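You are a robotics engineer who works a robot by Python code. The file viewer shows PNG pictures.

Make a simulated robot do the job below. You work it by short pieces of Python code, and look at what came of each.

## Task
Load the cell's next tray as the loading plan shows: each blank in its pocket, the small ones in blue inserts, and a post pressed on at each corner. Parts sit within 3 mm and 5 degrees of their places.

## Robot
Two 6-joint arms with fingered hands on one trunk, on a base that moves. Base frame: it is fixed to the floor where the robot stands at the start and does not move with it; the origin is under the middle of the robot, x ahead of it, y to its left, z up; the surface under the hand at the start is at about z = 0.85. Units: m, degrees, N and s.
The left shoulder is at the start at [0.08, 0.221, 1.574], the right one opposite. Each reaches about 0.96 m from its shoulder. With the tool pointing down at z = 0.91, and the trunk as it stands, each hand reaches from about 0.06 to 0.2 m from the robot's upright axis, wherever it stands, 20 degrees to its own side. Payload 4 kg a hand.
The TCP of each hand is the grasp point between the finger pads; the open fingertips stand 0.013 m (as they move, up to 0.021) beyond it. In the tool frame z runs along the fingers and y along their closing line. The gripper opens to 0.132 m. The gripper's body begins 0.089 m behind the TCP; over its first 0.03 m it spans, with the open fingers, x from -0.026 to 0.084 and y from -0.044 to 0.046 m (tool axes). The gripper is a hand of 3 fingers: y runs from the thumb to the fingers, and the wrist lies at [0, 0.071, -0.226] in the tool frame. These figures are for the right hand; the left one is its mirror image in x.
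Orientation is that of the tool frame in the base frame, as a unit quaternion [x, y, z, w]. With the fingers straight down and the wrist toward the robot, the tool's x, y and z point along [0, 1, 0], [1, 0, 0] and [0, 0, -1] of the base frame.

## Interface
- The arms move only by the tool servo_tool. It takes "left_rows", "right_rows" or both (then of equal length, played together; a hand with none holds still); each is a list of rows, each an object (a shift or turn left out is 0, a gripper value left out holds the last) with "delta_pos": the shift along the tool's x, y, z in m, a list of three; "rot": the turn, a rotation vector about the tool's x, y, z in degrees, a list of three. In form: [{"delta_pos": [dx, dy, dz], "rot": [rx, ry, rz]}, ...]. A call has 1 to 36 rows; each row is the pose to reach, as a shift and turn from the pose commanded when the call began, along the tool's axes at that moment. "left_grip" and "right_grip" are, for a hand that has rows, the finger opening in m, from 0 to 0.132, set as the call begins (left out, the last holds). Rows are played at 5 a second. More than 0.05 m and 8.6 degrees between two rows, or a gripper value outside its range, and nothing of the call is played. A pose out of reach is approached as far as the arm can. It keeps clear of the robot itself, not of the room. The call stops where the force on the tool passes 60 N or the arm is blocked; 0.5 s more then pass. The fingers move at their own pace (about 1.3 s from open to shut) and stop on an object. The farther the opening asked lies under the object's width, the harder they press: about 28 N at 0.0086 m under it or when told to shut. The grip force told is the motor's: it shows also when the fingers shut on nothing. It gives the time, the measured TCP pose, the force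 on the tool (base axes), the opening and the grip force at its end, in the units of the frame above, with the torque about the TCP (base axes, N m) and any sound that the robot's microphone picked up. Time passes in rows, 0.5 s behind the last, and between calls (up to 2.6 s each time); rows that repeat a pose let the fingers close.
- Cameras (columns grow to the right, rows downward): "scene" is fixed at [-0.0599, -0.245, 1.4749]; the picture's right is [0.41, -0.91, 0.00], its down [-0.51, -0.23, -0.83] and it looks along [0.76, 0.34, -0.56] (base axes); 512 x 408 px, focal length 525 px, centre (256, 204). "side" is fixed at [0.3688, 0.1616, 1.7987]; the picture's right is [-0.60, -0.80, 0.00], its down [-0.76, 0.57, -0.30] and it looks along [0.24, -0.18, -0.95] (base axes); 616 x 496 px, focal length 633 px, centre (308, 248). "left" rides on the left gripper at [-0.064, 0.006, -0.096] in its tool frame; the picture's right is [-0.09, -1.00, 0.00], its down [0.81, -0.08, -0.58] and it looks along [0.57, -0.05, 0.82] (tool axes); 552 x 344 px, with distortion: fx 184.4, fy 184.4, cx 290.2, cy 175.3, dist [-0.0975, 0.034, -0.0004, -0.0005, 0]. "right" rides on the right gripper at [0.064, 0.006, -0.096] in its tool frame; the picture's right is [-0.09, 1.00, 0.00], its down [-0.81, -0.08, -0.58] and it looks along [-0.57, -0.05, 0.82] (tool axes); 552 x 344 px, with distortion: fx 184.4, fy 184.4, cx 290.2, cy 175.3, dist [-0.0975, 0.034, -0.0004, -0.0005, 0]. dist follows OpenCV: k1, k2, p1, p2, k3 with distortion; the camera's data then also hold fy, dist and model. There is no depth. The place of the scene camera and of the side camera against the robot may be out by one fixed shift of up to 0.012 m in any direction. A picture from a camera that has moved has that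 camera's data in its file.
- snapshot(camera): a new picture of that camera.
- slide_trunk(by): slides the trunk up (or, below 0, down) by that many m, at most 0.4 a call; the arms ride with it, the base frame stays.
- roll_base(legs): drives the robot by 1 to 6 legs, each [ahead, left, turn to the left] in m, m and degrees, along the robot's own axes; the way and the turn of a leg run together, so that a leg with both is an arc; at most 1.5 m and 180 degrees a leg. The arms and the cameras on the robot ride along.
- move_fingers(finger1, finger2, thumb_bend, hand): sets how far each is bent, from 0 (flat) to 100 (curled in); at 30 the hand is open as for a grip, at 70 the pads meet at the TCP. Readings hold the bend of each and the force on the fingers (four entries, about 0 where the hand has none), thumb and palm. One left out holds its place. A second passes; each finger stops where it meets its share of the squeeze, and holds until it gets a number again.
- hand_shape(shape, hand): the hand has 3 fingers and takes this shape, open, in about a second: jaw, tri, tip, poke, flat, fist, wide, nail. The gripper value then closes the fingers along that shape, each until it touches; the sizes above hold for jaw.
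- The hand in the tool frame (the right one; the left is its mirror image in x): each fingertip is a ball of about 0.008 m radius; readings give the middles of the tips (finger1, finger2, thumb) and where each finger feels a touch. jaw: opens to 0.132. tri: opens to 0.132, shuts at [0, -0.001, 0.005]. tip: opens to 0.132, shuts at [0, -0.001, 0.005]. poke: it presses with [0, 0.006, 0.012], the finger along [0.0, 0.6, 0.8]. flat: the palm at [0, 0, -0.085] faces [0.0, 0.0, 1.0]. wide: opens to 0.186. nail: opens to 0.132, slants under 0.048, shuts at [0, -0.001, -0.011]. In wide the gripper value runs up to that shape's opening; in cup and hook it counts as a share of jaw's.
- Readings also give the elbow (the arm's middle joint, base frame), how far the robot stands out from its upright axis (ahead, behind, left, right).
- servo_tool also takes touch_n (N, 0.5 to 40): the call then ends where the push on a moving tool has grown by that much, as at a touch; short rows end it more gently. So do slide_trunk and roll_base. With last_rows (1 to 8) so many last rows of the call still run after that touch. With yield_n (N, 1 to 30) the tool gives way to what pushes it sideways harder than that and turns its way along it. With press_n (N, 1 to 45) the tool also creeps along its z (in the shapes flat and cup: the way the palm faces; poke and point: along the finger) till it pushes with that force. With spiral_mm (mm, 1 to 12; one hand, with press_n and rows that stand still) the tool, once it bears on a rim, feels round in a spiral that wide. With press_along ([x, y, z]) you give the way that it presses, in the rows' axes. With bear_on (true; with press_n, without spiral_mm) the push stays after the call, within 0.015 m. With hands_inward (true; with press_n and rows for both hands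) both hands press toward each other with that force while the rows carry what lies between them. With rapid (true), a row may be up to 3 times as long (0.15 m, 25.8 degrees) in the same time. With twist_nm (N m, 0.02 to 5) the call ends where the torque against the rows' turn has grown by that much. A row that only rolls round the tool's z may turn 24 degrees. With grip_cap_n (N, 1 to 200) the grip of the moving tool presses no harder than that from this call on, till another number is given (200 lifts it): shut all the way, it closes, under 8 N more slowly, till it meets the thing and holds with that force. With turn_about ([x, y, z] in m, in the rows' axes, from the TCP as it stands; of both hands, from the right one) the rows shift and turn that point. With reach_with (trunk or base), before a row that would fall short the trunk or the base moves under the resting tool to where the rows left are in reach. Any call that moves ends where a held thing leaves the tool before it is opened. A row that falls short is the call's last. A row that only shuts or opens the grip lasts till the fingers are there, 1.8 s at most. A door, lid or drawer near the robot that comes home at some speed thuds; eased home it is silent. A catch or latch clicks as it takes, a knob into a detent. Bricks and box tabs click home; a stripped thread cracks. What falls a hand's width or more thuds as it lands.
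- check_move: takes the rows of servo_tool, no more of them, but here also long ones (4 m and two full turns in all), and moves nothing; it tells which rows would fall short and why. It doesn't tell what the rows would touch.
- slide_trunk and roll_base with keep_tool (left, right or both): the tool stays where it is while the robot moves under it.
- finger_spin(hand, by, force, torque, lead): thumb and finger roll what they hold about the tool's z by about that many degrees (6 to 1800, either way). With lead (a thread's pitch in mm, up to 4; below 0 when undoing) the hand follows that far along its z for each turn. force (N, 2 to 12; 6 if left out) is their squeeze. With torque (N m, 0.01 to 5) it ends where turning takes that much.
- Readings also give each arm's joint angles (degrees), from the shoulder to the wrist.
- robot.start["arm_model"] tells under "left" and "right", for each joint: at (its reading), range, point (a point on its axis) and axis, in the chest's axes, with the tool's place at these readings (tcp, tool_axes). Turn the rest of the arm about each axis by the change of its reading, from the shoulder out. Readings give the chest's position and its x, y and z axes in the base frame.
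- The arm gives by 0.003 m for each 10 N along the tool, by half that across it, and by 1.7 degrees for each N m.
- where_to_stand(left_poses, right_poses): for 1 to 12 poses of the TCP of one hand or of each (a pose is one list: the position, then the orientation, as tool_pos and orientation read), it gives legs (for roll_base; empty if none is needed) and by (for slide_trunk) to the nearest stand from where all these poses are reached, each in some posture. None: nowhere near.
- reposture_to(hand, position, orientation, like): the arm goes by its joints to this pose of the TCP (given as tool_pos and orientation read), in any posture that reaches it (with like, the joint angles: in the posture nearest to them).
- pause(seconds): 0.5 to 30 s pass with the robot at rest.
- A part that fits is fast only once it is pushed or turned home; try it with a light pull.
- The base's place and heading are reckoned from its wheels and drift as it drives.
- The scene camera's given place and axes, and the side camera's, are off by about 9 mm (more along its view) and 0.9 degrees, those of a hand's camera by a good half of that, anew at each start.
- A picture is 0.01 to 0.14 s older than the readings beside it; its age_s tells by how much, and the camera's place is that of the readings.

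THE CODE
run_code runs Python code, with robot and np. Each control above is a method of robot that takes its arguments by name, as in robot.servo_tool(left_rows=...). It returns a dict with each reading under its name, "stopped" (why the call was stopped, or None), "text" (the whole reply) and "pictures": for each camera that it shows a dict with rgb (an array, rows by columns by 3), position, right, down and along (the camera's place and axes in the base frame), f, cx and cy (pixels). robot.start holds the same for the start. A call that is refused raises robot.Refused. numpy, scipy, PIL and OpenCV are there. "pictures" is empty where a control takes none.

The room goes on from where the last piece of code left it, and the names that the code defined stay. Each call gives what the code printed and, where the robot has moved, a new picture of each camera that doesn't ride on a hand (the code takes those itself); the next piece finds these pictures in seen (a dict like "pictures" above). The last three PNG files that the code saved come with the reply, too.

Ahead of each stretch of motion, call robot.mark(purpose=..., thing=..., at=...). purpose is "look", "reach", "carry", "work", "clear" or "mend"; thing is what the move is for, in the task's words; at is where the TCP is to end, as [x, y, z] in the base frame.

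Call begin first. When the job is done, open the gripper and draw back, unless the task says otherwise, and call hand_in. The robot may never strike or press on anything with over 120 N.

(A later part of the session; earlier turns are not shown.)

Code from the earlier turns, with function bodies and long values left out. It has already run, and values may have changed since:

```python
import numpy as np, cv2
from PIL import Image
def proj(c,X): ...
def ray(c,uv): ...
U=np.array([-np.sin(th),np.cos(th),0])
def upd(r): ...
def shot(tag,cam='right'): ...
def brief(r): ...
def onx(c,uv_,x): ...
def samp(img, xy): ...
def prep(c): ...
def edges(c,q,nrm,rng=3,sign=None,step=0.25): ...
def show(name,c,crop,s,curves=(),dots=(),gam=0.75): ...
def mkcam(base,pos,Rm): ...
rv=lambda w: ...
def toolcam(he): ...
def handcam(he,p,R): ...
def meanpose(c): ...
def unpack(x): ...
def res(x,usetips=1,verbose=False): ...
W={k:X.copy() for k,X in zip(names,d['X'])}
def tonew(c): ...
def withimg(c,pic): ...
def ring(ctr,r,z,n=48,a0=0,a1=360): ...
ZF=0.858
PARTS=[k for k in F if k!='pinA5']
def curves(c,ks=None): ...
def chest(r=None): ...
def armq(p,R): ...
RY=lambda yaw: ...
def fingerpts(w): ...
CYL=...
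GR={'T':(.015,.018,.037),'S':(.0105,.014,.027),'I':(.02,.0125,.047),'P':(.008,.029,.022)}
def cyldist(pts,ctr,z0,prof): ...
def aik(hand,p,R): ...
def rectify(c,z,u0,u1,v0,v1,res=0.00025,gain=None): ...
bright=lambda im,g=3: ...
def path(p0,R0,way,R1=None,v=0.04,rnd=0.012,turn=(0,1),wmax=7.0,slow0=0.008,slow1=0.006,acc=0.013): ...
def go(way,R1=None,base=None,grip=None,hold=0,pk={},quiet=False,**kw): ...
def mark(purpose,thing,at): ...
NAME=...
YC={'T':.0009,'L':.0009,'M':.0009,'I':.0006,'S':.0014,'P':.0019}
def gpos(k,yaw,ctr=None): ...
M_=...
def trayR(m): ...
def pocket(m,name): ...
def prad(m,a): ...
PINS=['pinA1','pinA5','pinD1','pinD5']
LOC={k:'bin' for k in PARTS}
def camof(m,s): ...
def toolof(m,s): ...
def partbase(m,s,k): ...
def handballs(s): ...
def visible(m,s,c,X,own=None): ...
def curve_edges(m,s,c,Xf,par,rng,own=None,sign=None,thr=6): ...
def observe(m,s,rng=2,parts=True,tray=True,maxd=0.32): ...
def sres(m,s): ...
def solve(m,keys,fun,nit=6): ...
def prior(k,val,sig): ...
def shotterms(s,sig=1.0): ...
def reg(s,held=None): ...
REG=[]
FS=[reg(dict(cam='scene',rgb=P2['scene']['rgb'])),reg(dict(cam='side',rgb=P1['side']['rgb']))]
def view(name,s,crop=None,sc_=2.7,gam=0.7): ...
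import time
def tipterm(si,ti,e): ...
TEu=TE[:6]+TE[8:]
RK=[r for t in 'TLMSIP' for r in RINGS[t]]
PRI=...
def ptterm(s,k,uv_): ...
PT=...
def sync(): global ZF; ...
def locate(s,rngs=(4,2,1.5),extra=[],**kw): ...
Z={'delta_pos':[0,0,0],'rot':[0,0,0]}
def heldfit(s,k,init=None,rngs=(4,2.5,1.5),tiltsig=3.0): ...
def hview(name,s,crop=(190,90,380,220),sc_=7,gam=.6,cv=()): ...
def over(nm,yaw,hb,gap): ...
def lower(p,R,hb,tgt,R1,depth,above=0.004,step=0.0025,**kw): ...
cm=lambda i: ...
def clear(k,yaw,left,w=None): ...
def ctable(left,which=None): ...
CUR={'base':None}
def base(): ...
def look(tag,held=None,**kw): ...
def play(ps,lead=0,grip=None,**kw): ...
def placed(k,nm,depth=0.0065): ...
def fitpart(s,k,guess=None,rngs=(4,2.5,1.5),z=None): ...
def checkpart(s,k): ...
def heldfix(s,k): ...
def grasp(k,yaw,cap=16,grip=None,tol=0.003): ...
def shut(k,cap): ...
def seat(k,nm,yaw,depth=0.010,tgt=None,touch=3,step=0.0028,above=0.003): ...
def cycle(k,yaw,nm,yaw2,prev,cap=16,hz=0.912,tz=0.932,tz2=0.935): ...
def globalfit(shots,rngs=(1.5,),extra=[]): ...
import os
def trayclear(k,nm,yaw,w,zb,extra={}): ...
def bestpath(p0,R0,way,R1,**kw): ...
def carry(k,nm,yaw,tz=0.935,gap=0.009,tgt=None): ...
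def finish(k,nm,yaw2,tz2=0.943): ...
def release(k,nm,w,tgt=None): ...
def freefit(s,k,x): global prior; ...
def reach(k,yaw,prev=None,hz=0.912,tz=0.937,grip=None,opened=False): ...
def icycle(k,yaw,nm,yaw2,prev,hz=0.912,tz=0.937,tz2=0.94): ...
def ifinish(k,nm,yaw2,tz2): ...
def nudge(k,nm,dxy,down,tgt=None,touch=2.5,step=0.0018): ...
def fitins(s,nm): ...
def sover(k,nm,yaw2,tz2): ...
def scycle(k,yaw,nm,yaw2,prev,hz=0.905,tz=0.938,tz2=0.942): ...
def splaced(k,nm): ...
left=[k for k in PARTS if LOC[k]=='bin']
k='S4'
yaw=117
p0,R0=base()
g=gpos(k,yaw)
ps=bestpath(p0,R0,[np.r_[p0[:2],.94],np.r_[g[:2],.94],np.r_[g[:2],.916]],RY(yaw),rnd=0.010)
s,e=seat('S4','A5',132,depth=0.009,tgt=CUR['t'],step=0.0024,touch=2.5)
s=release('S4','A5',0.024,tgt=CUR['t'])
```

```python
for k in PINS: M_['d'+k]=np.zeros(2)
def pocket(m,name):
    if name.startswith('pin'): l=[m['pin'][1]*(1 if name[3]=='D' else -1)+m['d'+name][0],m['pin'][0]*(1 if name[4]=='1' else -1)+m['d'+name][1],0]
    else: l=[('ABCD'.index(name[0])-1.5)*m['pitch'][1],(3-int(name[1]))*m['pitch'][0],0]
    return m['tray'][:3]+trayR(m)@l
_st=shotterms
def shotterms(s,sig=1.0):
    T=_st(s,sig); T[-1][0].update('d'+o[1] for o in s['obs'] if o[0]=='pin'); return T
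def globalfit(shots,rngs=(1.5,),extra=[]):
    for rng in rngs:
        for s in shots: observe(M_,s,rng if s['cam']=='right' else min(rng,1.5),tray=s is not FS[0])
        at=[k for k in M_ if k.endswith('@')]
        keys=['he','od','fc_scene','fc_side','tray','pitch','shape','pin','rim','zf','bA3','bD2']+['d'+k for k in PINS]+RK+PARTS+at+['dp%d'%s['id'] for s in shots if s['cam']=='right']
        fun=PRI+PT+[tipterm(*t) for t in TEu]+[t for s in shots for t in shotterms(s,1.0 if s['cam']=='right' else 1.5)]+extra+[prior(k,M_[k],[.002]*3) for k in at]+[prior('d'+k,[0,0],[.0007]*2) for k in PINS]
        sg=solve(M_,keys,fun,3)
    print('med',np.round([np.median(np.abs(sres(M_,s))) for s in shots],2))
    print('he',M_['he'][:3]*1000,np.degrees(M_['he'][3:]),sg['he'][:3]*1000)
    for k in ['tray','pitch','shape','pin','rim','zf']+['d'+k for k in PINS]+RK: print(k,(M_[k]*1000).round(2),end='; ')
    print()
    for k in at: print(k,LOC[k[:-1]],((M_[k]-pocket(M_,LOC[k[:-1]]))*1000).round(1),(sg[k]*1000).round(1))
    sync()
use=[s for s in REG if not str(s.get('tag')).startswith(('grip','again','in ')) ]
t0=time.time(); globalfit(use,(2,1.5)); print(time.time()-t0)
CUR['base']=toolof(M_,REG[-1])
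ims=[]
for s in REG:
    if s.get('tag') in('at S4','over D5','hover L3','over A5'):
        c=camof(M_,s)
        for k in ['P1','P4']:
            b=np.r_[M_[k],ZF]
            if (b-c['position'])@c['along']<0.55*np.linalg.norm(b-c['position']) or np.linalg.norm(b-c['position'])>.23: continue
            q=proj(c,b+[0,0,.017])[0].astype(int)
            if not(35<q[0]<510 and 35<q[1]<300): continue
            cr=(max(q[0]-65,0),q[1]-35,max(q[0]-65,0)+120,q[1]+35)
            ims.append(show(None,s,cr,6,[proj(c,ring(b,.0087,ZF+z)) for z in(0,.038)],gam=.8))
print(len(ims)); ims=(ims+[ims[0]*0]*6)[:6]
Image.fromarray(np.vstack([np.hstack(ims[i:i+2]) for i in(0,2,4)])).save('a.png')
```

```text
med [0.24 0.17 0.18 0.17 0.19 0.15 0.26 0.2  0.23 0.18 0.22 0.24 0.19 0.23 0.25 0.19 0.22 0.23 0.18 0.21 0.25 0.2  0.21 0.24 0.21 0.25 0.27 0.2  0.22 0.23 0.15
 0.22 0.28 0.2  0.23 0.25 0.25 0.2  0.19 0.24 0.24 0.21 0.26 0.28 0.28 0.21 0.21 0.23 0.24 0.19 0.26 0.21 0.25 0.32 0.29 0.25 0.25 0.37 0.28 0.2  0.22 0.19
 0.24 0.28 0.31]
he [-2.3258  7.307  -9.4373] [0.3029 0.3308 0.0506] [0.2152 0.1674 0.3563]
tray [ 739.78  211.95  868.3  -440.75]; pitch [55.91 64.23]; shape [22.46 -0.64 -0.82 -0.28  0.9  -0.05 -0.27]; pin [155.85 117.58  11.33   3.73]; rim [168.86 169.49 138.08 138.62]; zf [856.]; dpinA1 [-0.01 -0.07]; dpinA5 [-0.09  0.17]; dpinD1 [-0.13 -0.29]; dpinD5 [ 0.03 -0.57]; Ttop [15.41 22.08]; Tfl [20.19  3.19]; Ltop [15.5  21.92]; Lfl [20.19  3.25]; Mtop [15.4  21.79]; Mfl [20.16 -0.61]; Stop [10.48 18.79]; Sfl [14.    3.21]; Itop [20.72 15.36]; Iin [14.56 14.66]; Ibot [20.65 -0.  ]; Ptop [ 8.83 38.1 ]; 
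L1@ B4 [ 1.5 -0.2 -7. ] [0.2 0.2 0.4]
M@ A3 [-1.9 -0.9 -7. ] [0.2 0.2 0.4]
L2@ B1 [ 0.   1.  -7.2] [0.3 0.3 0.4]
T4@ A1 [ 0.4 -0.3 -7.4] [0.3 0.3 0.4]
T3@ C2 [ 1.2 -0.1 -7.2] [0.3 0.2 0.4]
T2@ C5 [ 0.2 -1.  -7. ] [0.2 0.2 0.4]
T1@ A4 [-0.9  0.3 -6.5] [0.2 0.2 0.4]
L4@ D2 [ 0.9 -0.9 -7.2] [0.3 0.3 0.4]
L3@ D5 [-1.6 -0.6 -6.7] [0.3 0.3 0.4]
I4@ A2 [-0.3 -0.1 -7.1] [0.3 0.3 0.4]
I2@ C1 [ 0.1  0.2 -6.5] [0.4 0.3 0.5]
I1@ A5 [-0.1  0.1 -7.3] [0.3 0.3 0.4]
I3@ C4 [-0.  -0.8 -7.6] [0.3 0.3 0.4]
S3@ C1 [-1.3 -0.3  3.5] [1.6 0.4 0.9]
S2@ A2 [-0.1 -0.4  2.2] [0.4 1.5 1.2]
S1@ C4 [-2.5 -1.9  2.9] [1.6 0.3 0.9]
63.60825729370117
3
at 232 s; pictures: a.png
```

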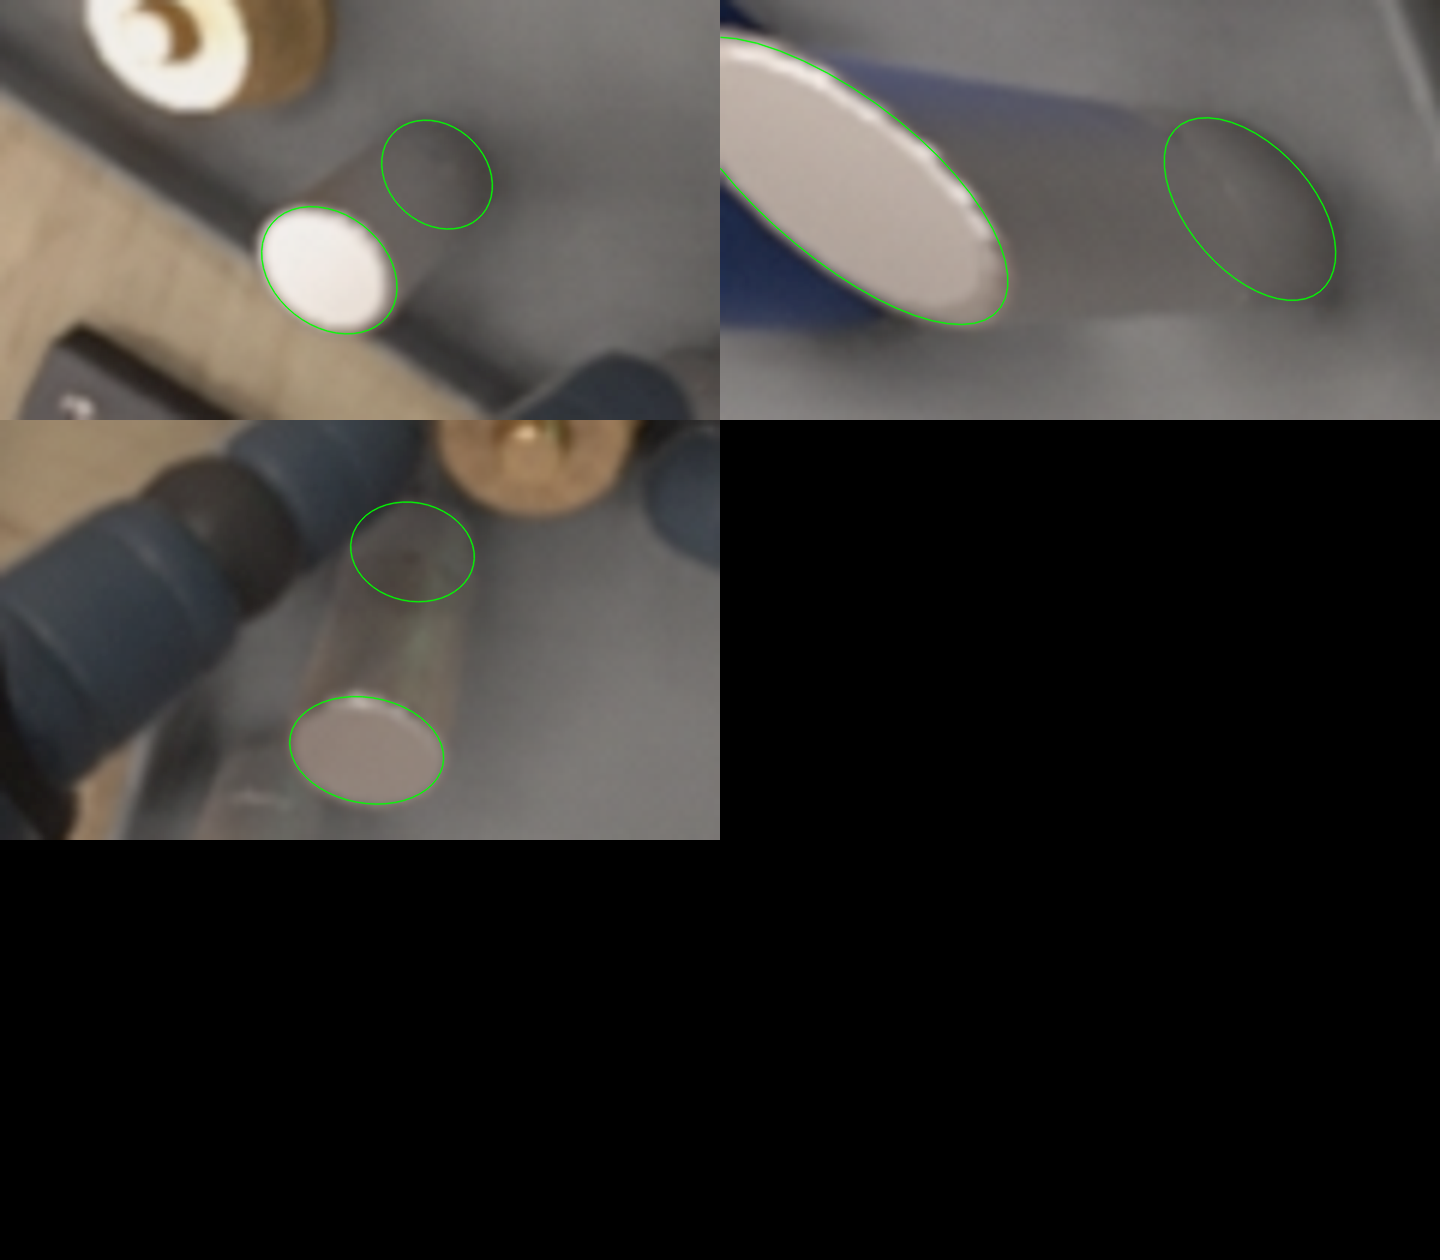

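```python
GR['P']=(.0088,.026,.024); CYL['P']=[(.0088,0,.038)]; YC['P']=.0022
k='P1'; yaw=128; left=[k for k in PARTS if LOC[k]=='bin']; print(clear(k,yaw,left))
p0,R0=base(); g=gpos(k,yaw)
ps=bestpath(p0,R0,[np.r_[p0[:2],.935],np.r_[g[:2],.935],np.r_[g[:2],.914]],RY(yaw),rnd=0.010)
mark('reach',NAME['P'],g); r=play(ps); splaced('S4','A5')
s,p,R=look('hover '+k); old=M_[k].copy(); print(fitpart(s,k,rngs=(3,1.5))); view('a.png',s)
```

```text
(np.float64(11.580640649263392), 'wall', np.float64(27.691292630007737))
rows 8 margin 9 t 234.2 stop None p [ 0.6766 -0.0087  0.9139] F [-0.8, -0.7, -0.6] M [-0.01, -0.01, -0.02] w 0.0249 gf 0.1 ff [0.1, 0.0, 0.1, 0.0, 0.0, 0.0]
  loc hover P1 205 med 0.27 dp [-0.1  0.2 -0.6] [ 0.03 -0.01  0.1 ] sig [0.21 0.21 0.28]
  arrival error [ 0.7 -0.8 -1.2] [0.15 0.14 0.1 ]
  fit P1 moved [-0.   0.3] 26 med 0.25
(26, np.float64(0.24788137462571902))
at 234 s; pictures: scene, side, a.png
```

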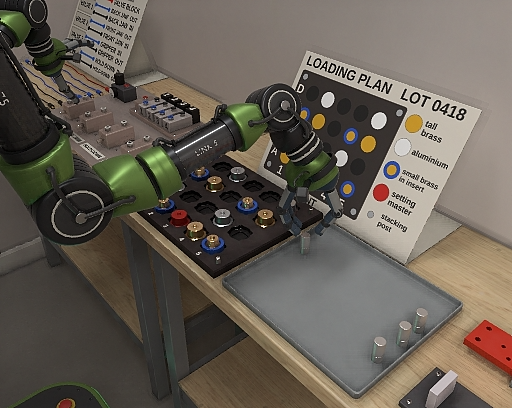

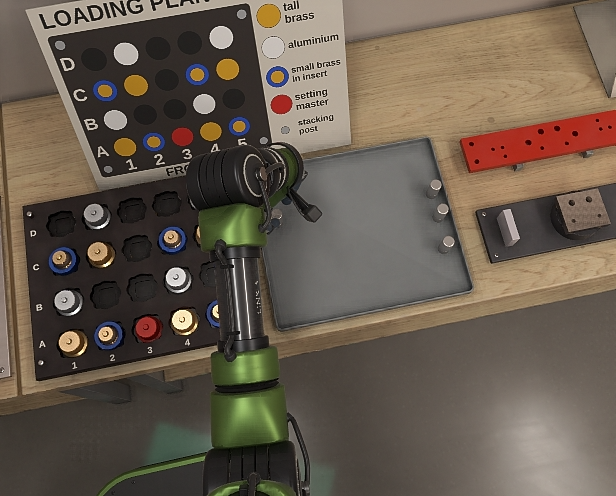

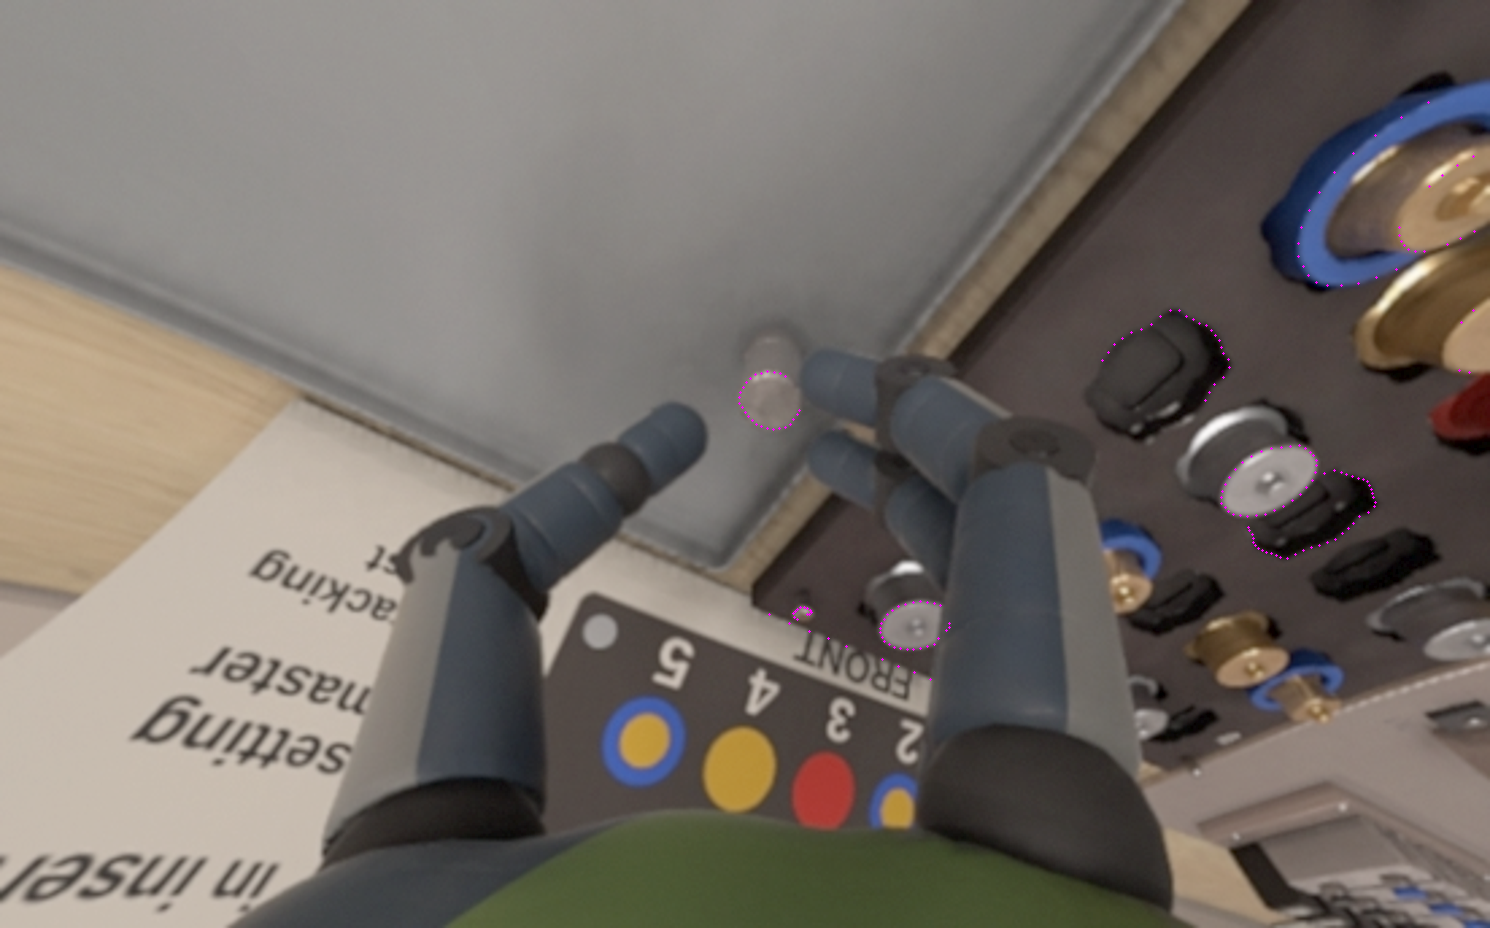

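```python
def pdown(k,yaw,grip=None):
    p0,R0=base(); g=gpos(k,yaw)
    ps=path(p0,R0,[np.r_[g[:2],p0[2]-0.008],g],RY(yaw),v=0.012,rnd=0.002,slow0=0.005,slow1=0.003,acc=0.004,turn=(0,.4))
    mark('reach',NAME['P'],g); r=play(ps,grip=grip); assert not r['stopped']
    s,p,R=look('at '+k); n,med=fitpart(s,k,rngs=(2.5,1.5))
    rel=R.T@(np.r_[W[k][:2],ZF]-p); print('  part in tool',(rel*1000).round(1)); CUR['rel']=rel
    assert n>15 and med<0.5 and abs(rel[0])<0.003 and abs(rel[1]-YC['P'])<0.003
    return s
def pshut(k,cap):
    rel=CUR['rel']; dx=float(rel[0]) if abs(rel[0])>0.0007 else 0.0
    p,R=base(); rows=[Z]
    if dx:
        r=upd(robot.servo_tool(right_rows=[{'delta_pos':[dx,0,0],'rot':[0,0,0]}])); s,p,R=look('at '+k); fitpart(s,k,rngs=(2.5,1.5))
        CUR['rel']=R.T@(np.r_[W[k][:2],ZF]-p); print('  part in tool',(CUR['rel']*1000).round(1))
    r=upd(robot.servo_tool(right_rows=[Z,Z],right_grip=0.0,grip_cap_n=cap)); brief(r); print('  tips',np.array(r['right_fingertips']).ravel()*1000,np.array(r['right_touch']).ravel()*1000)
    LOC[k]='hand'; s2=reg(shot('grip '+k),k); CUR['s']=s2; return s2
s=pdown('P1',128); hview('a.png',s)
s2=pshut('P1',16); hview('b.png',s2)
```

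```text
rows 4 margin 33 t 235.4 stop None p [ 0.6748 -0.0065  0.8879] F [0.2, 0.0, -0.9] M [0.0, 0.02, -0.02] w 0.0249 gf 0.0 ff [0.1, 0.0, 0.0, 0.1, 0.0, 0.1]
  loc at P1 187 med 0.26 dp [0.6 0.1 0. ] [ 0.03 -0.02  0.05] sig [0.2  0.19 0.25]
  arrival error [-0.7  0.2  1.1] [0.17 0.08 0.12]
  fit P1 moved [0. 0.] 29 med 0.23
  part in tool [-0.7  1.8 32.1]
  loc at P1 186 med 0.27 dp [-0.1  0.2  0.3] [ 0.08 -0.01  0.06] sig [0.19 0.19 0.25]
  fit P1 moved [0.  0.1] 28 med 0.16
  part in tool [-0.2  2.1 32. ]
t 237.5 stop None p [ 0.6769 -0.007   0.8874] F [0.4, 0.3, 0.0] M [0.02, 0.01, -0.01] w 0.0077 gf 11.1 ff [5.3, 6.7, 0.1, 0.1, 11.9, 0.0]
  tips [ 12.5  10.5   5.1 -11.3  12.3   6.4   0.  -12.6   4. ] [ 6.5  8.5  4.6 -7.3  9.2  4.9  0.3 -6.8  4. ]
at 237 s; pictures: scene, side, a.png, b.png
```

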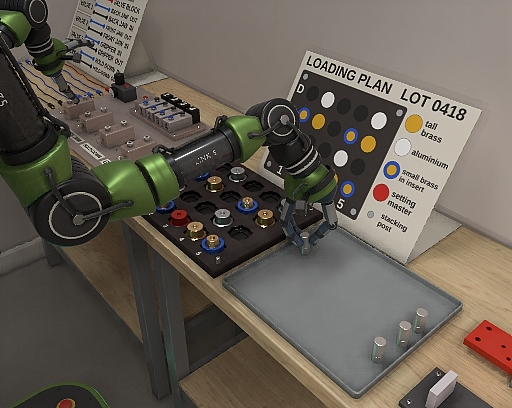

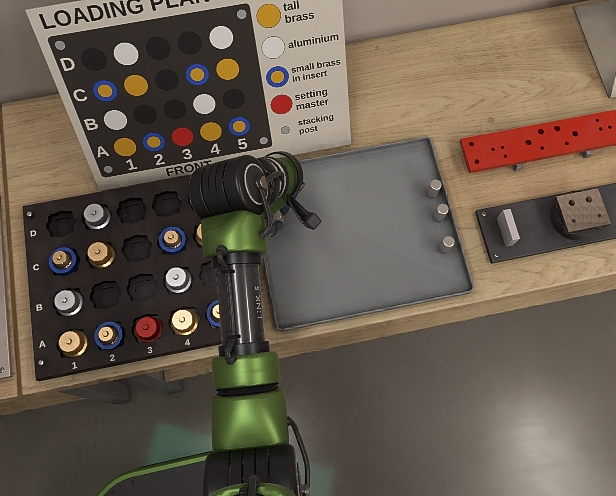

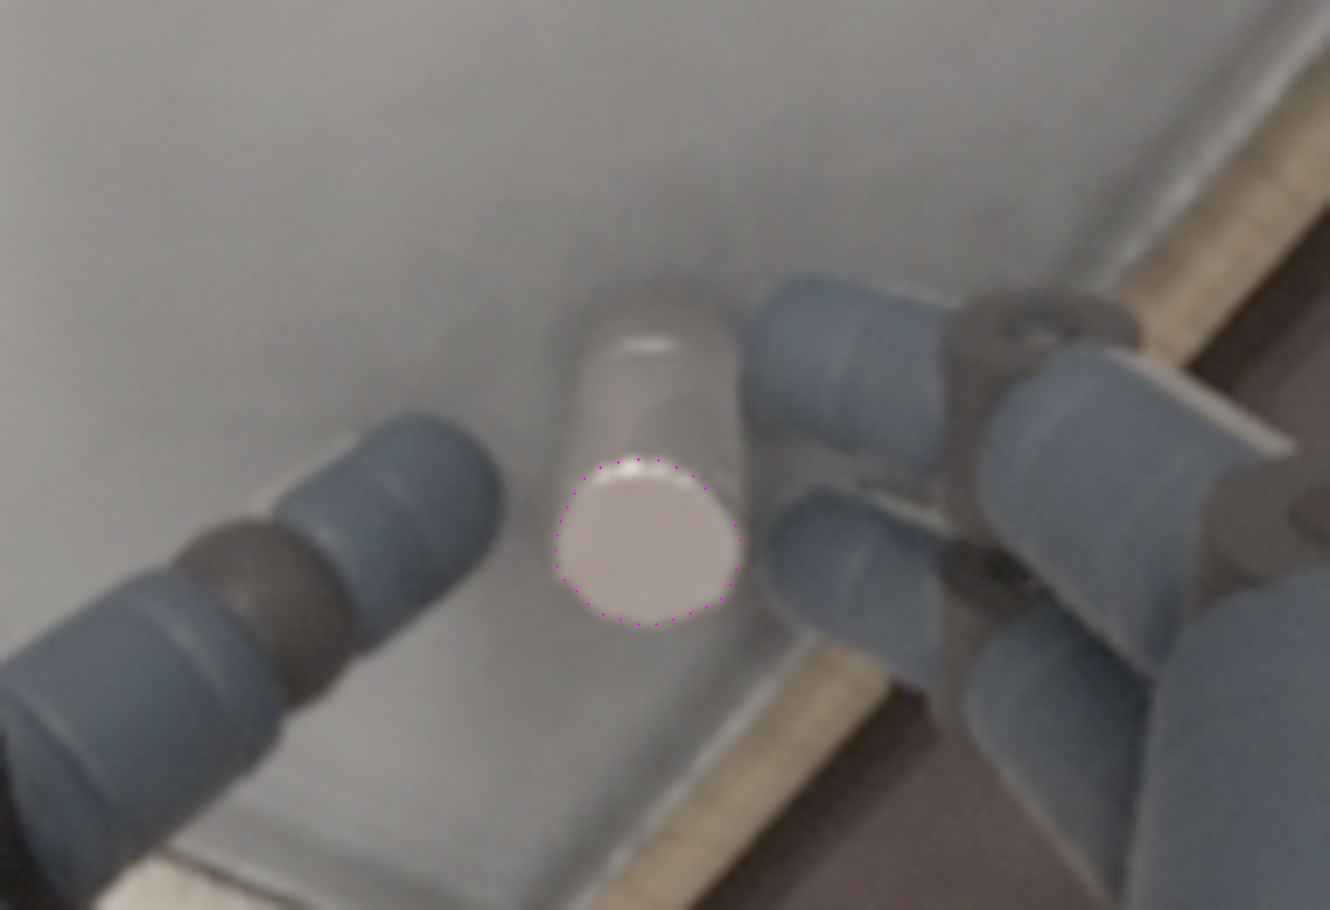

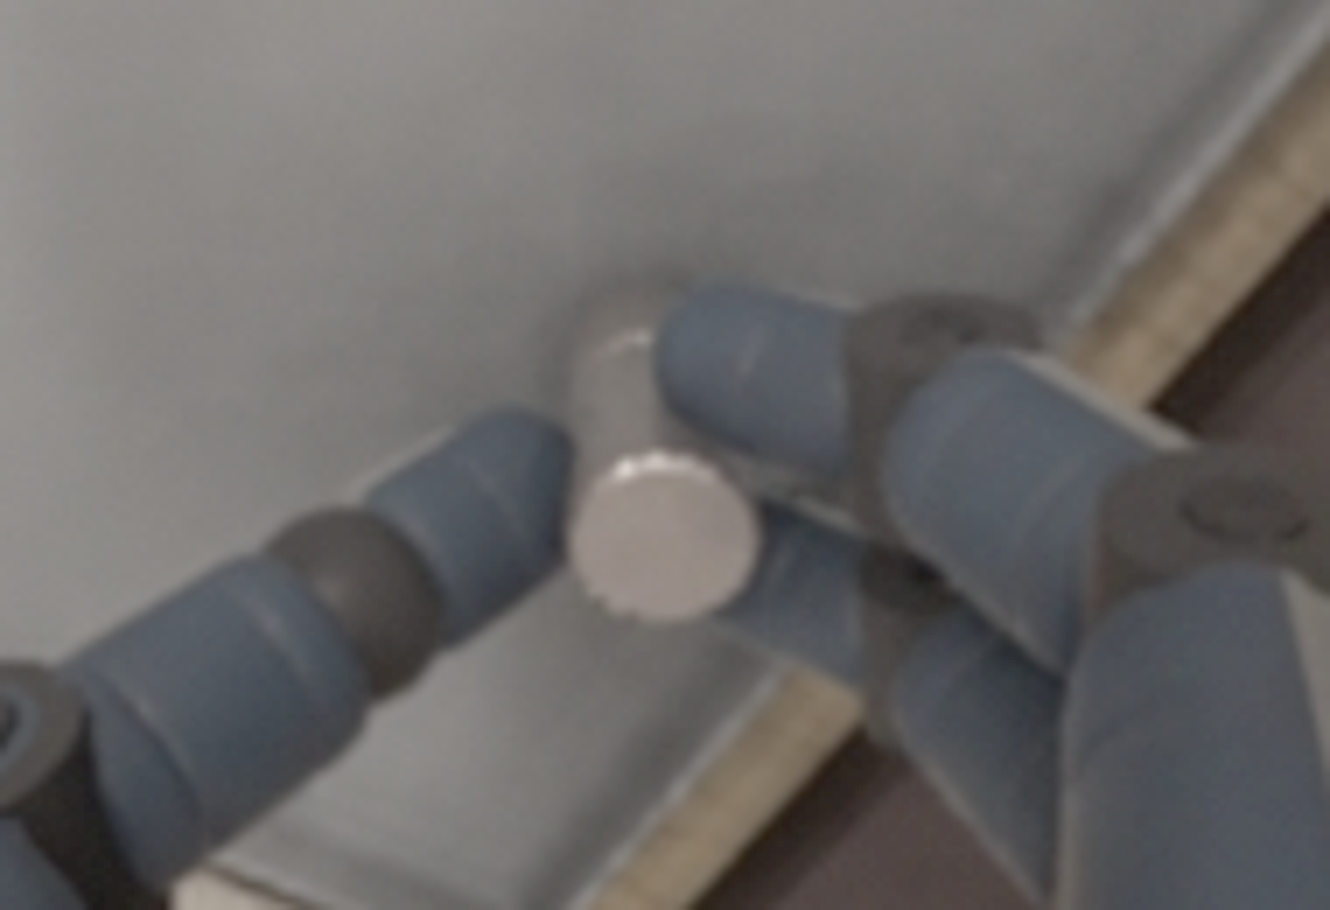

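```python
def postfit(s,init=None,rngs=(5,3,2,1.5),verbose=True):
    t=toolcam(M_['he']); C=t['position']; Rp=0.0088; H=0.0381; z0=CUR['rel'][2]-0.0008
    x0=np.array([0,.0028,z0-H,np.radians(3),0.]); m={'x':x0.copy() if init is None else init.copy()}  # top centre, tilt
    def frame(m):
        Q=rv(np.r_[m['x'][3:],0])@np.diag([1,-1,-1.]); return m['x'][:3]-Q[:,2]*H,Q
    tips=s['tips']; fb=np.array([np.r_[tp+np.array([0,np.sign(tp[1])*.8,-.6])*d,.0088] for tp in tips for d in(0,.006,.012,.02)])
    def free(X,depth):
        D=X-C; L=np.linalg.norm(D,axis=1); d=D/L[:,None]; B_=fb[:,:3]-C
        hid=np.linalg.norm(np.cross(d[:,None],B_[None]),axis=2)<fb[:,3]
        if depth: hid&=(d@B_.T<L[:,None]-0.002)
        return ~hid.any(1)
    for rng in rngs:
        b,Q=frame(m); Cl=Q.T@(C-b); az=np.arctan2(Cl[1],Cl[0]); O=[]
        for kind,z,a in(('ring',H,np.linspace(0,2*np.pi,48,endpoint=False)),('ring',0.0005,az+np.linspace(-1.3,1.3,20))):
            Xf=lambda a:b+np.c_[Rp*np.cos(a),Rp*np.sin(a),z+0*a]@Q.T
            X=Xf(a); ok=free(X,z>.01)
            if ok.sum()<3: continue
            q=proj(t,X[ok]); tg=proj(t,Xf(a[ok]+1e-3))-q; tg/=np.linalg.norm(tg,axis=1,keepdims=True); n=np.c_[tg[:,1],-tg[:,0]]
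            e,st=edges(s,q,n,rng if z>.01 else min(rng,3)); g=st>(6 if z>.01 else 2.5)
            n3=np.c_[np.cos(a),np.sin(a),0*a][ok]@Q.T; w=np.abs(((proj(t,X[ok]+n3*1e-4)-q)*n).sum(1))/1e-4
            if g.sum()>2: O.append((kind,z,e[g],w[g],ray(t,e[g])))
        for sg_ in(1,-1):
            a=az+sg_*np.arccos(Rp/np.hypot(*Cl[:2])); zz=np.linspace(.001,H-.002,26)
            X=b+np.c_[Rp*np.cos(a)+0*zz,Rp*np.sin(a)+0*zz,zz]@Q.T; ok=free(X,False)
            if ok.sum()<3: continue
            q=proj(t,X[ok]); tg=proj(t,X[ok]+Q[:,2]*1e-4)-q; tg/=np.linalg.norm(tg,axis=1,keepdims=True); n=np.c_[tg[:,1],-tg[:,0]]
            e,st=edges(s,q,n,min(rng,3)); g=st>2.5
            if g.sum()>2: O.append(('side',0,e[g],(184.4/np.linalg.norm(X[ok]-C,axis=1))[g],ray(t,e[g])))
        def fr(m):
            b,Q=frame(m); Cl=Q.T@(C-b); out=[]
            for kind,z,e,w,d in O:
                dl=d@Q
                if kind=='ring': Y=Cl+dl*((z-Cl[2])/dl[:,2])[:,None]; out.append((np.hypot(Y[:,0],Y[:,1])-Rp)*w)
                else: out.append((np.abs(Cl[0]*dl[:,1]-Cl[1]*dl[:,0])/np.hypot(dl[:,0],dl[:,1])-Rp)*w)
            return np.concatenate(out)
        sg=solve(m,['x'],[({'x'},fr,0.5,0.7),prior('x',x0,[.0015,.003,.0004,np.radians(6),np.radians(3)])],6)
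    b,Q=frame(m); s['hdots']=[o[2] for o in O]; s['hb'],s['hQ'],s['px']=b,Q,m['x'].copy()
    s['cv']=[proj(t,b+ring([0,0],Rp,z)@Q.T) for z in(0,H)]
    if verbose: print('  post top',(m['x'][:3]*1000).round(1),'tilt',np.degrees(m['x'][3:]).round(1),'+-',np.degrees(sg['x'][3:]).round(1),'bottom',(b*1000).round(1),'med %.2f'%np.median(np.abs(fr(m))),[len(o[2]) for o in O])
    return b,Q
pview=lambda name,s,gam=.6:show(name,s,(240,105,325,200),11,s.get('cv',()),dots=[o[3] for o in s.get('obs',[])]+s.get('hdots',[]),gam=gam)
b,Q=postfit(s2); sp=REG[-2]; postfit(sp,np.array([0,.002,-.006,0,0]))
Image.fromarray(np.hstack([pview(None,sp),pview(None,s2)])).save('a.png')
def upright(yaw,Q):
    """tool orientation that makes the held post vertical"""
    R=RY(yaw); a=R@Q[:,2]; w=np.cross(a,[0,0,1.]); return rv(w/np.linalg.norm(w)*np.arcsin(np.linalg.norm(w)))@R
for nm,y in(('pinD1',150),('pinA1',158),('pinD5',120),('pinA5',100)): print(nm,[round(armq(pocket(M_,nm)+[0,0,z],upright(y,Q))[1]) for z in(.03,.085)])
```

```text
post top [ 0.1  3.4 -6.7] tilt [4.  0.1] +- [0.4 0.5] bottom [ 0.2  0.8 31.3] med 0.24 [48, 8, 13, 3]
  post top [ 0.1  2.2 -6.6] tilt [-0.2 -1.7] +- [0.4 0.4] bottom [-1.   2.4 31.5] med 0.28 [45, 14, 21, 20]
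pinD1 [27, 36]
pinA1 [26, 19]
pinD5 [37, 29]
pinA5 [14, 6]
at 237 s; pictures: a.png
```

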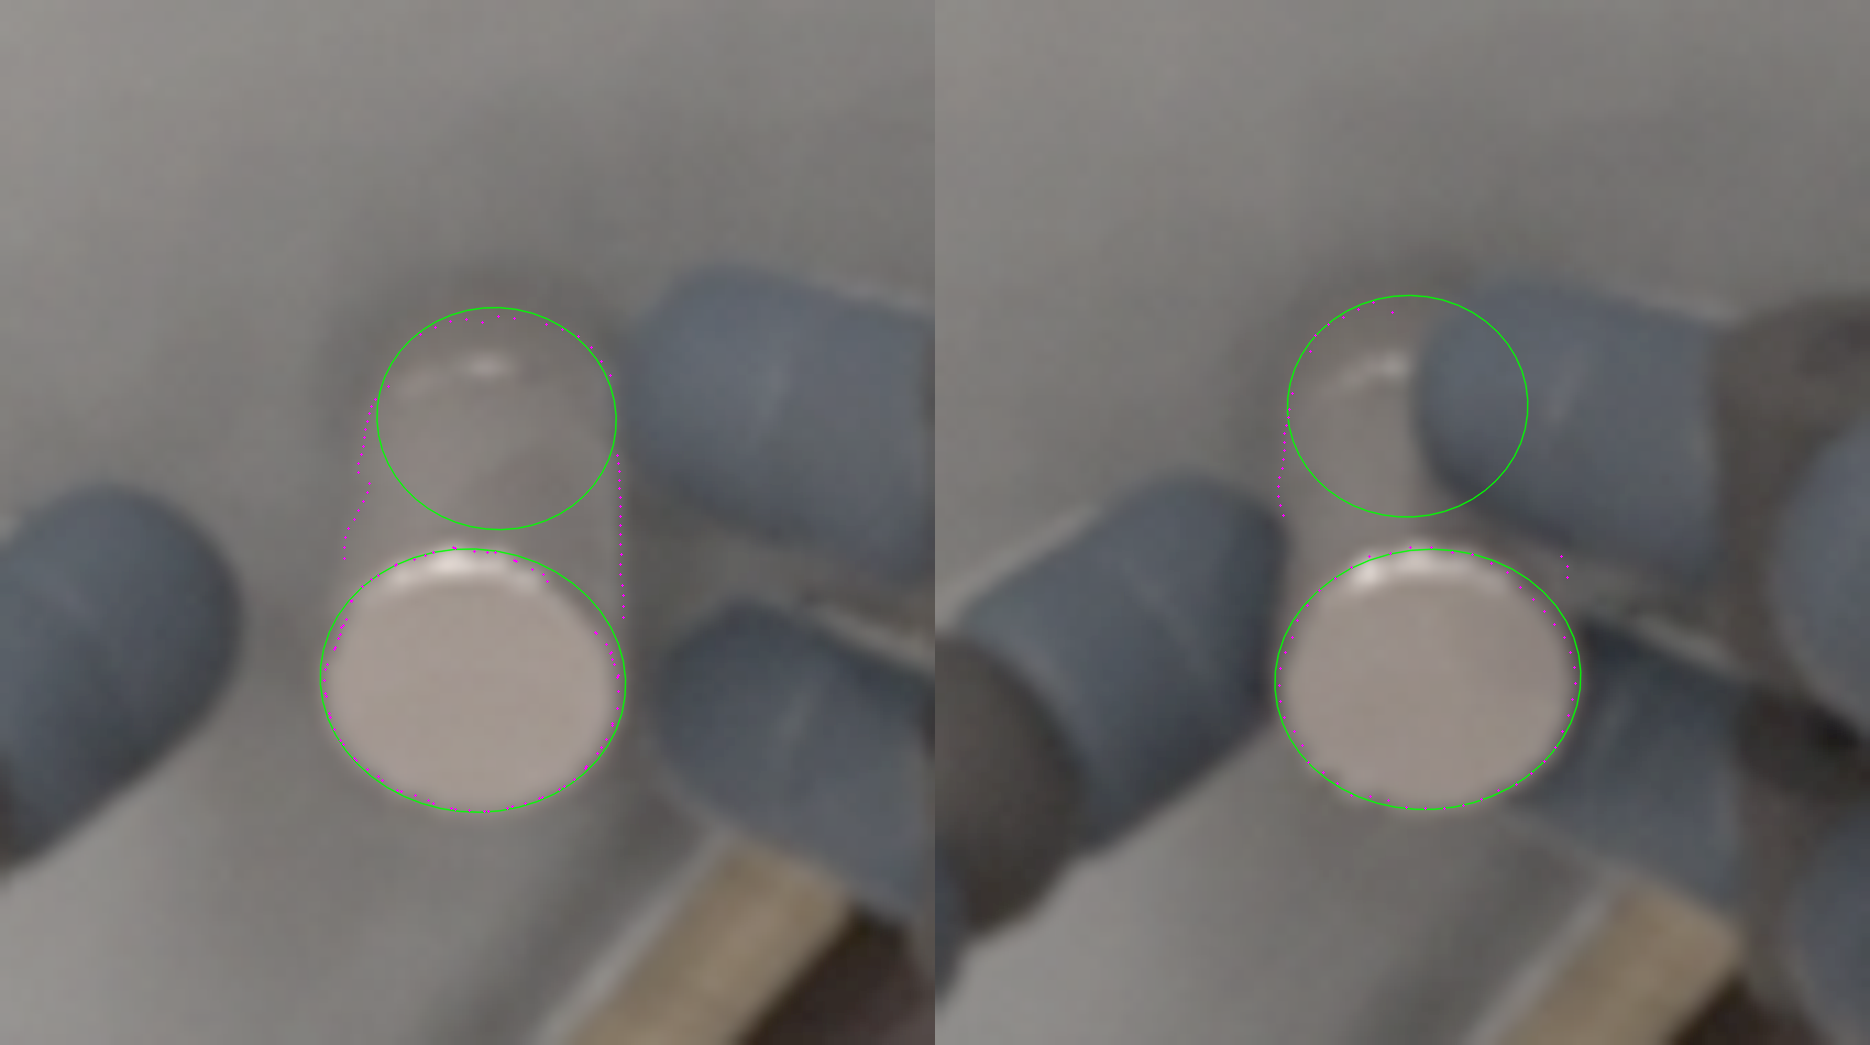

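```python
PINH=float(M_['pin'][2])
def pcarry(k,nm,yaw,tz=0.952,gap=0.007):
    s=CUR['s']; p0,R0=base(); hb,Q=s['hb'],s['hQ']; R1=upright(yaw,Q); t=pocket(M_,nm)
    e=t+[0,0,PINH+gap]-R1@hb
    mark('carry',NAME['P'],t-R1@hb)
    r=play(bestpath(p0,R0,[np.r_[p0[:2],tz],np.r_[e[:2],tz],e],R1,rnd=0.009,slow1=0.005,acc=0.011))
    assert not r['stopped'] and r['right_grasp_force']>5
    return plook(k,nm,'over ',s['px'])
def plook(k,nm,tag,init):
    s,p,R=look(tag+nm,k); hb,Q=postfit(s,init,rngs=(3,2,1.5)); t=pocket(M_,nm); a=R@Q[:,2]
    print('  bottom - pin foot',((p+R@hb-t)*1000).round(1),'lean',np.degrees(a[:2]).round(1),'top',((p+R@s['px'][:3]-t)*1000).round(1)); return s,p,R
def handballs(s):
    f=fingerpts(s['w']); ex=[]
    for x,sg in((.012,1),(-.012,1),(0,-1)):
        for a in np.linspace(0,1,6): ex.append([x,sg*(.057-.022*a),-.046-.04*a,.012])
    ex+=[[.018,.057,-.046,.012],[.008,-.057,-.046,.012],[.017,s['w']/2+.02,-.012,.009]]
    f=np.vstack([f,ex]); f[:,3]+=0.002
    if s.get('held'):
        k=s['held']; R_,h,_=GR[k[0]]; H=CYL[k[0]][-1][2]; rr=max(x[0] for x in CYL[k[0]])
        f=np.vstack([f]+[[0,YC[k[0]],.005+h-z,rr+(0.003 if k[0]!='P' else 0.0015)] for z in np.linspace(0.002,H-.004,4 if k[0]!='P' else 8)])
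    return f
s,p,R=pcarry('P1','pinD1',150); view('a.png',s,gam=.55); pview('b.png',s,.5)
```

```text
rows 15 margin 27 t 241.6 stop None p [0.916  0.3008 0.9167] F [-0.5, 0.5, -0.6] M [-0.02, 0.0, -0.03] w 0.0076 gf 16.1 ff [7.3, 9.2, 0.0, 0.0, 15.1, 0.0]
  loc over pinD1 90 med 0.23 dp [-0.9  0.  -2.1] [ 0.01 -0.03  0.03] sig [0.16 0.18 0.37]
  arrival error [ 0.8  1.5 -2.9] [ 0.04 -0.2  -0.1 ]
  post top [ 0.1  2.8 -6.9] tilt [3.5 1.9] +- [0.4 0.4] bottom [ 1.3  0.4 31.1] med 0.19 [48, 11, 13, 3]
  bottom - pin foot [ 0.2  0.5 15.6] lean [1.5 0.6] top [ 1.2  0.9 53.7]
at 242 s; pictures: scene, side, a.png, b.png
```

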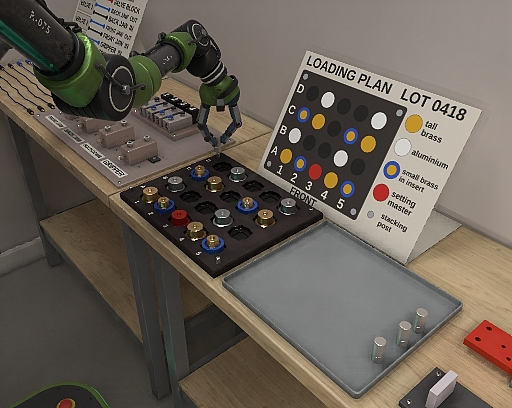

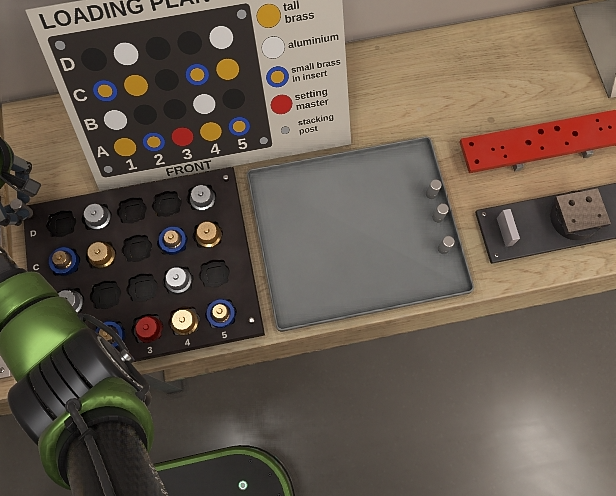

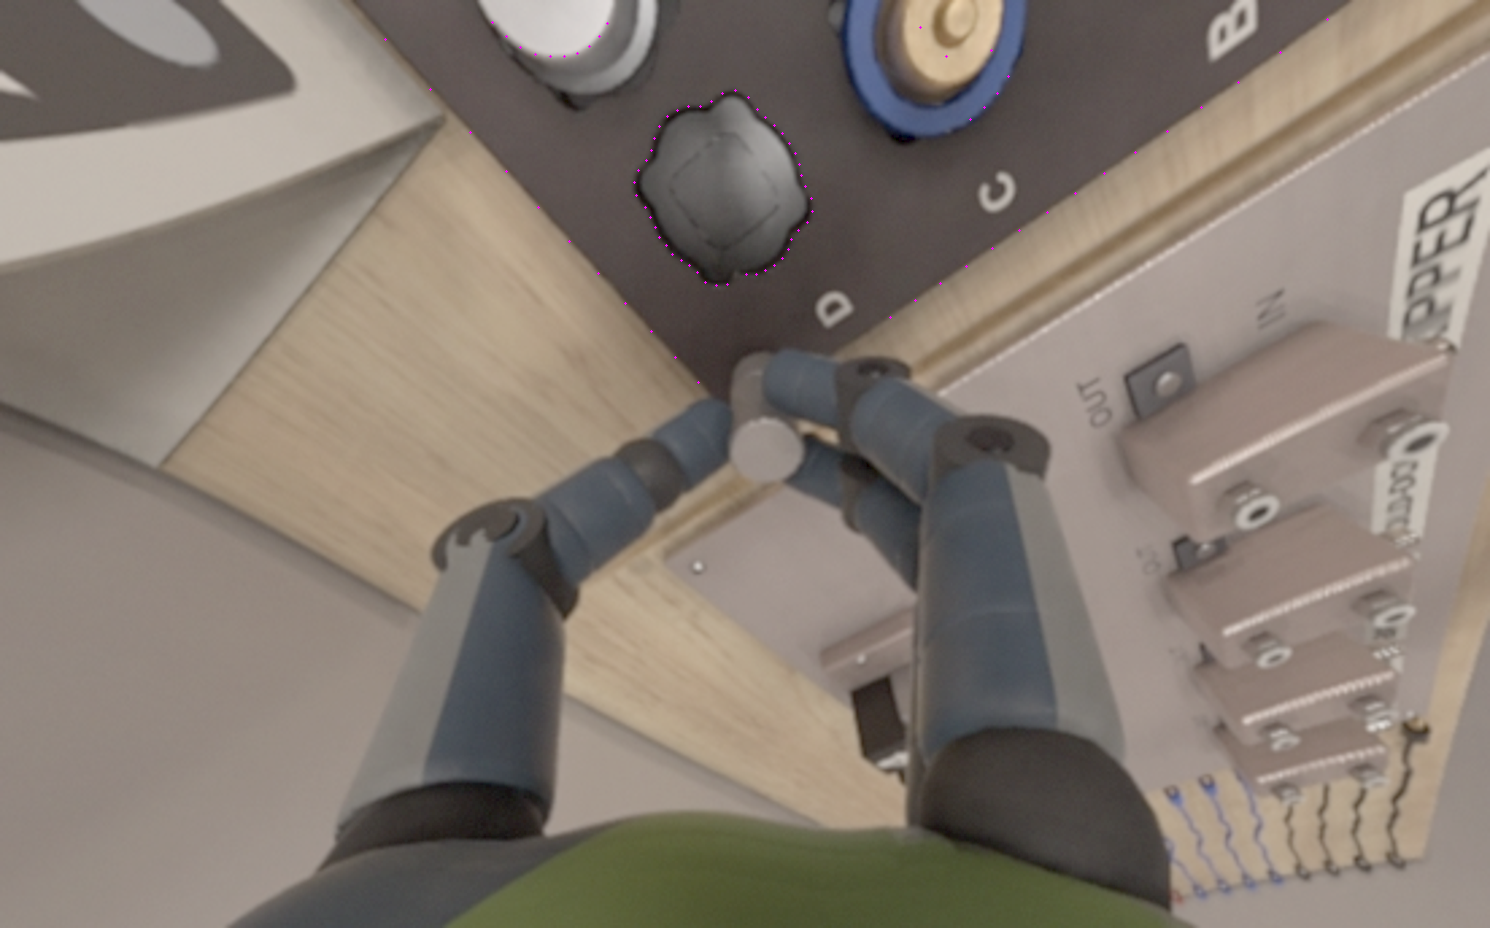

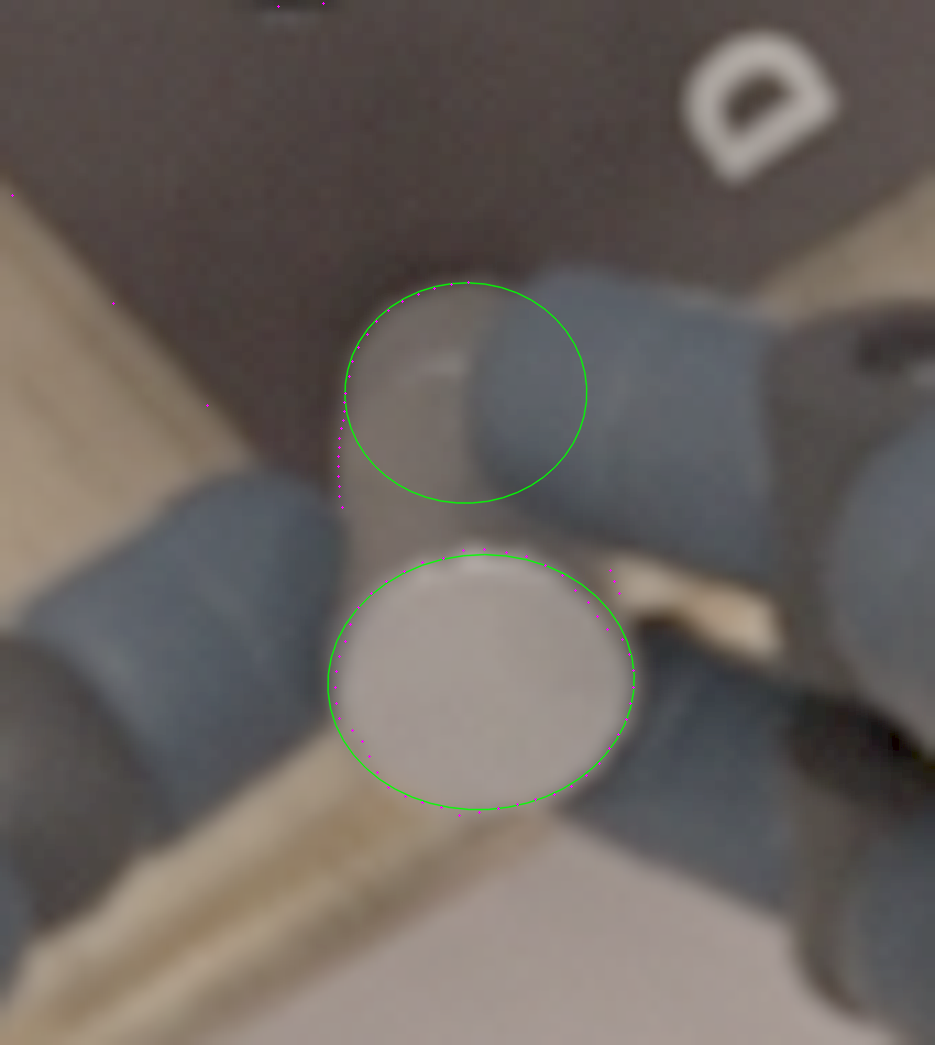

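```python
def plower(k,nm,dxy,down,touch=3,step=0.0018,R1=None):
    p,R=base(); d=np.r_[dxy,0]; n=int(np.ceil((down-.001)/step)); R1=R if R1 is None else R1
    ps=[(p+d-[0,0,.001],R1)]+[(p+d-[0,0,.001+(down-.001)*i/n],R1) for i in range(1,n+1)]
    r=play(ps,touch_n=touch); CUR['aim']=None
    return plook(k,nm,'on ',CUR['s']['px'])
s,p,R=plower('P1','pinD1',[-0.0005,-0.0007],0.019); pview('b.png',s,.5)
```

```text
rows 11 margin 27 t 244.5 stop stopped in row 11 (right hand): the force on the tool changed by as much as was asked; the commanded pose now lies on the row's line, as far along as the tool got p [0.9156 0.2985 0.9006] F [3.0, 1.3, -1.6] M [0.0, -0.07, -0.01] w 0.0079 gf 15.9 ff [7.0, 11.5, 0.0, 0.1, 15.2, 0.0]
   heard: snap
  loc on pinD1 84 med 0.23 dp [-0.4  0.2 -1.4] [ 0.02 -0.02 -0.01] sig [0.15 0.16 0.34]
  post top [ 0.3  2.7 -6.8] tilt [ 3.4 -0.3] +- [0.4 0.4] bottom [ 0.1  0.5 31.2] med 0.19 [48, 12, 13, 3]
  bottom - pin foot [ 0.4 -0.4  0.4] lean [-0.2 -0.9] top [ 0.3 -1.  38.5]
at 244 s; pictures: scene, side, b.png
```

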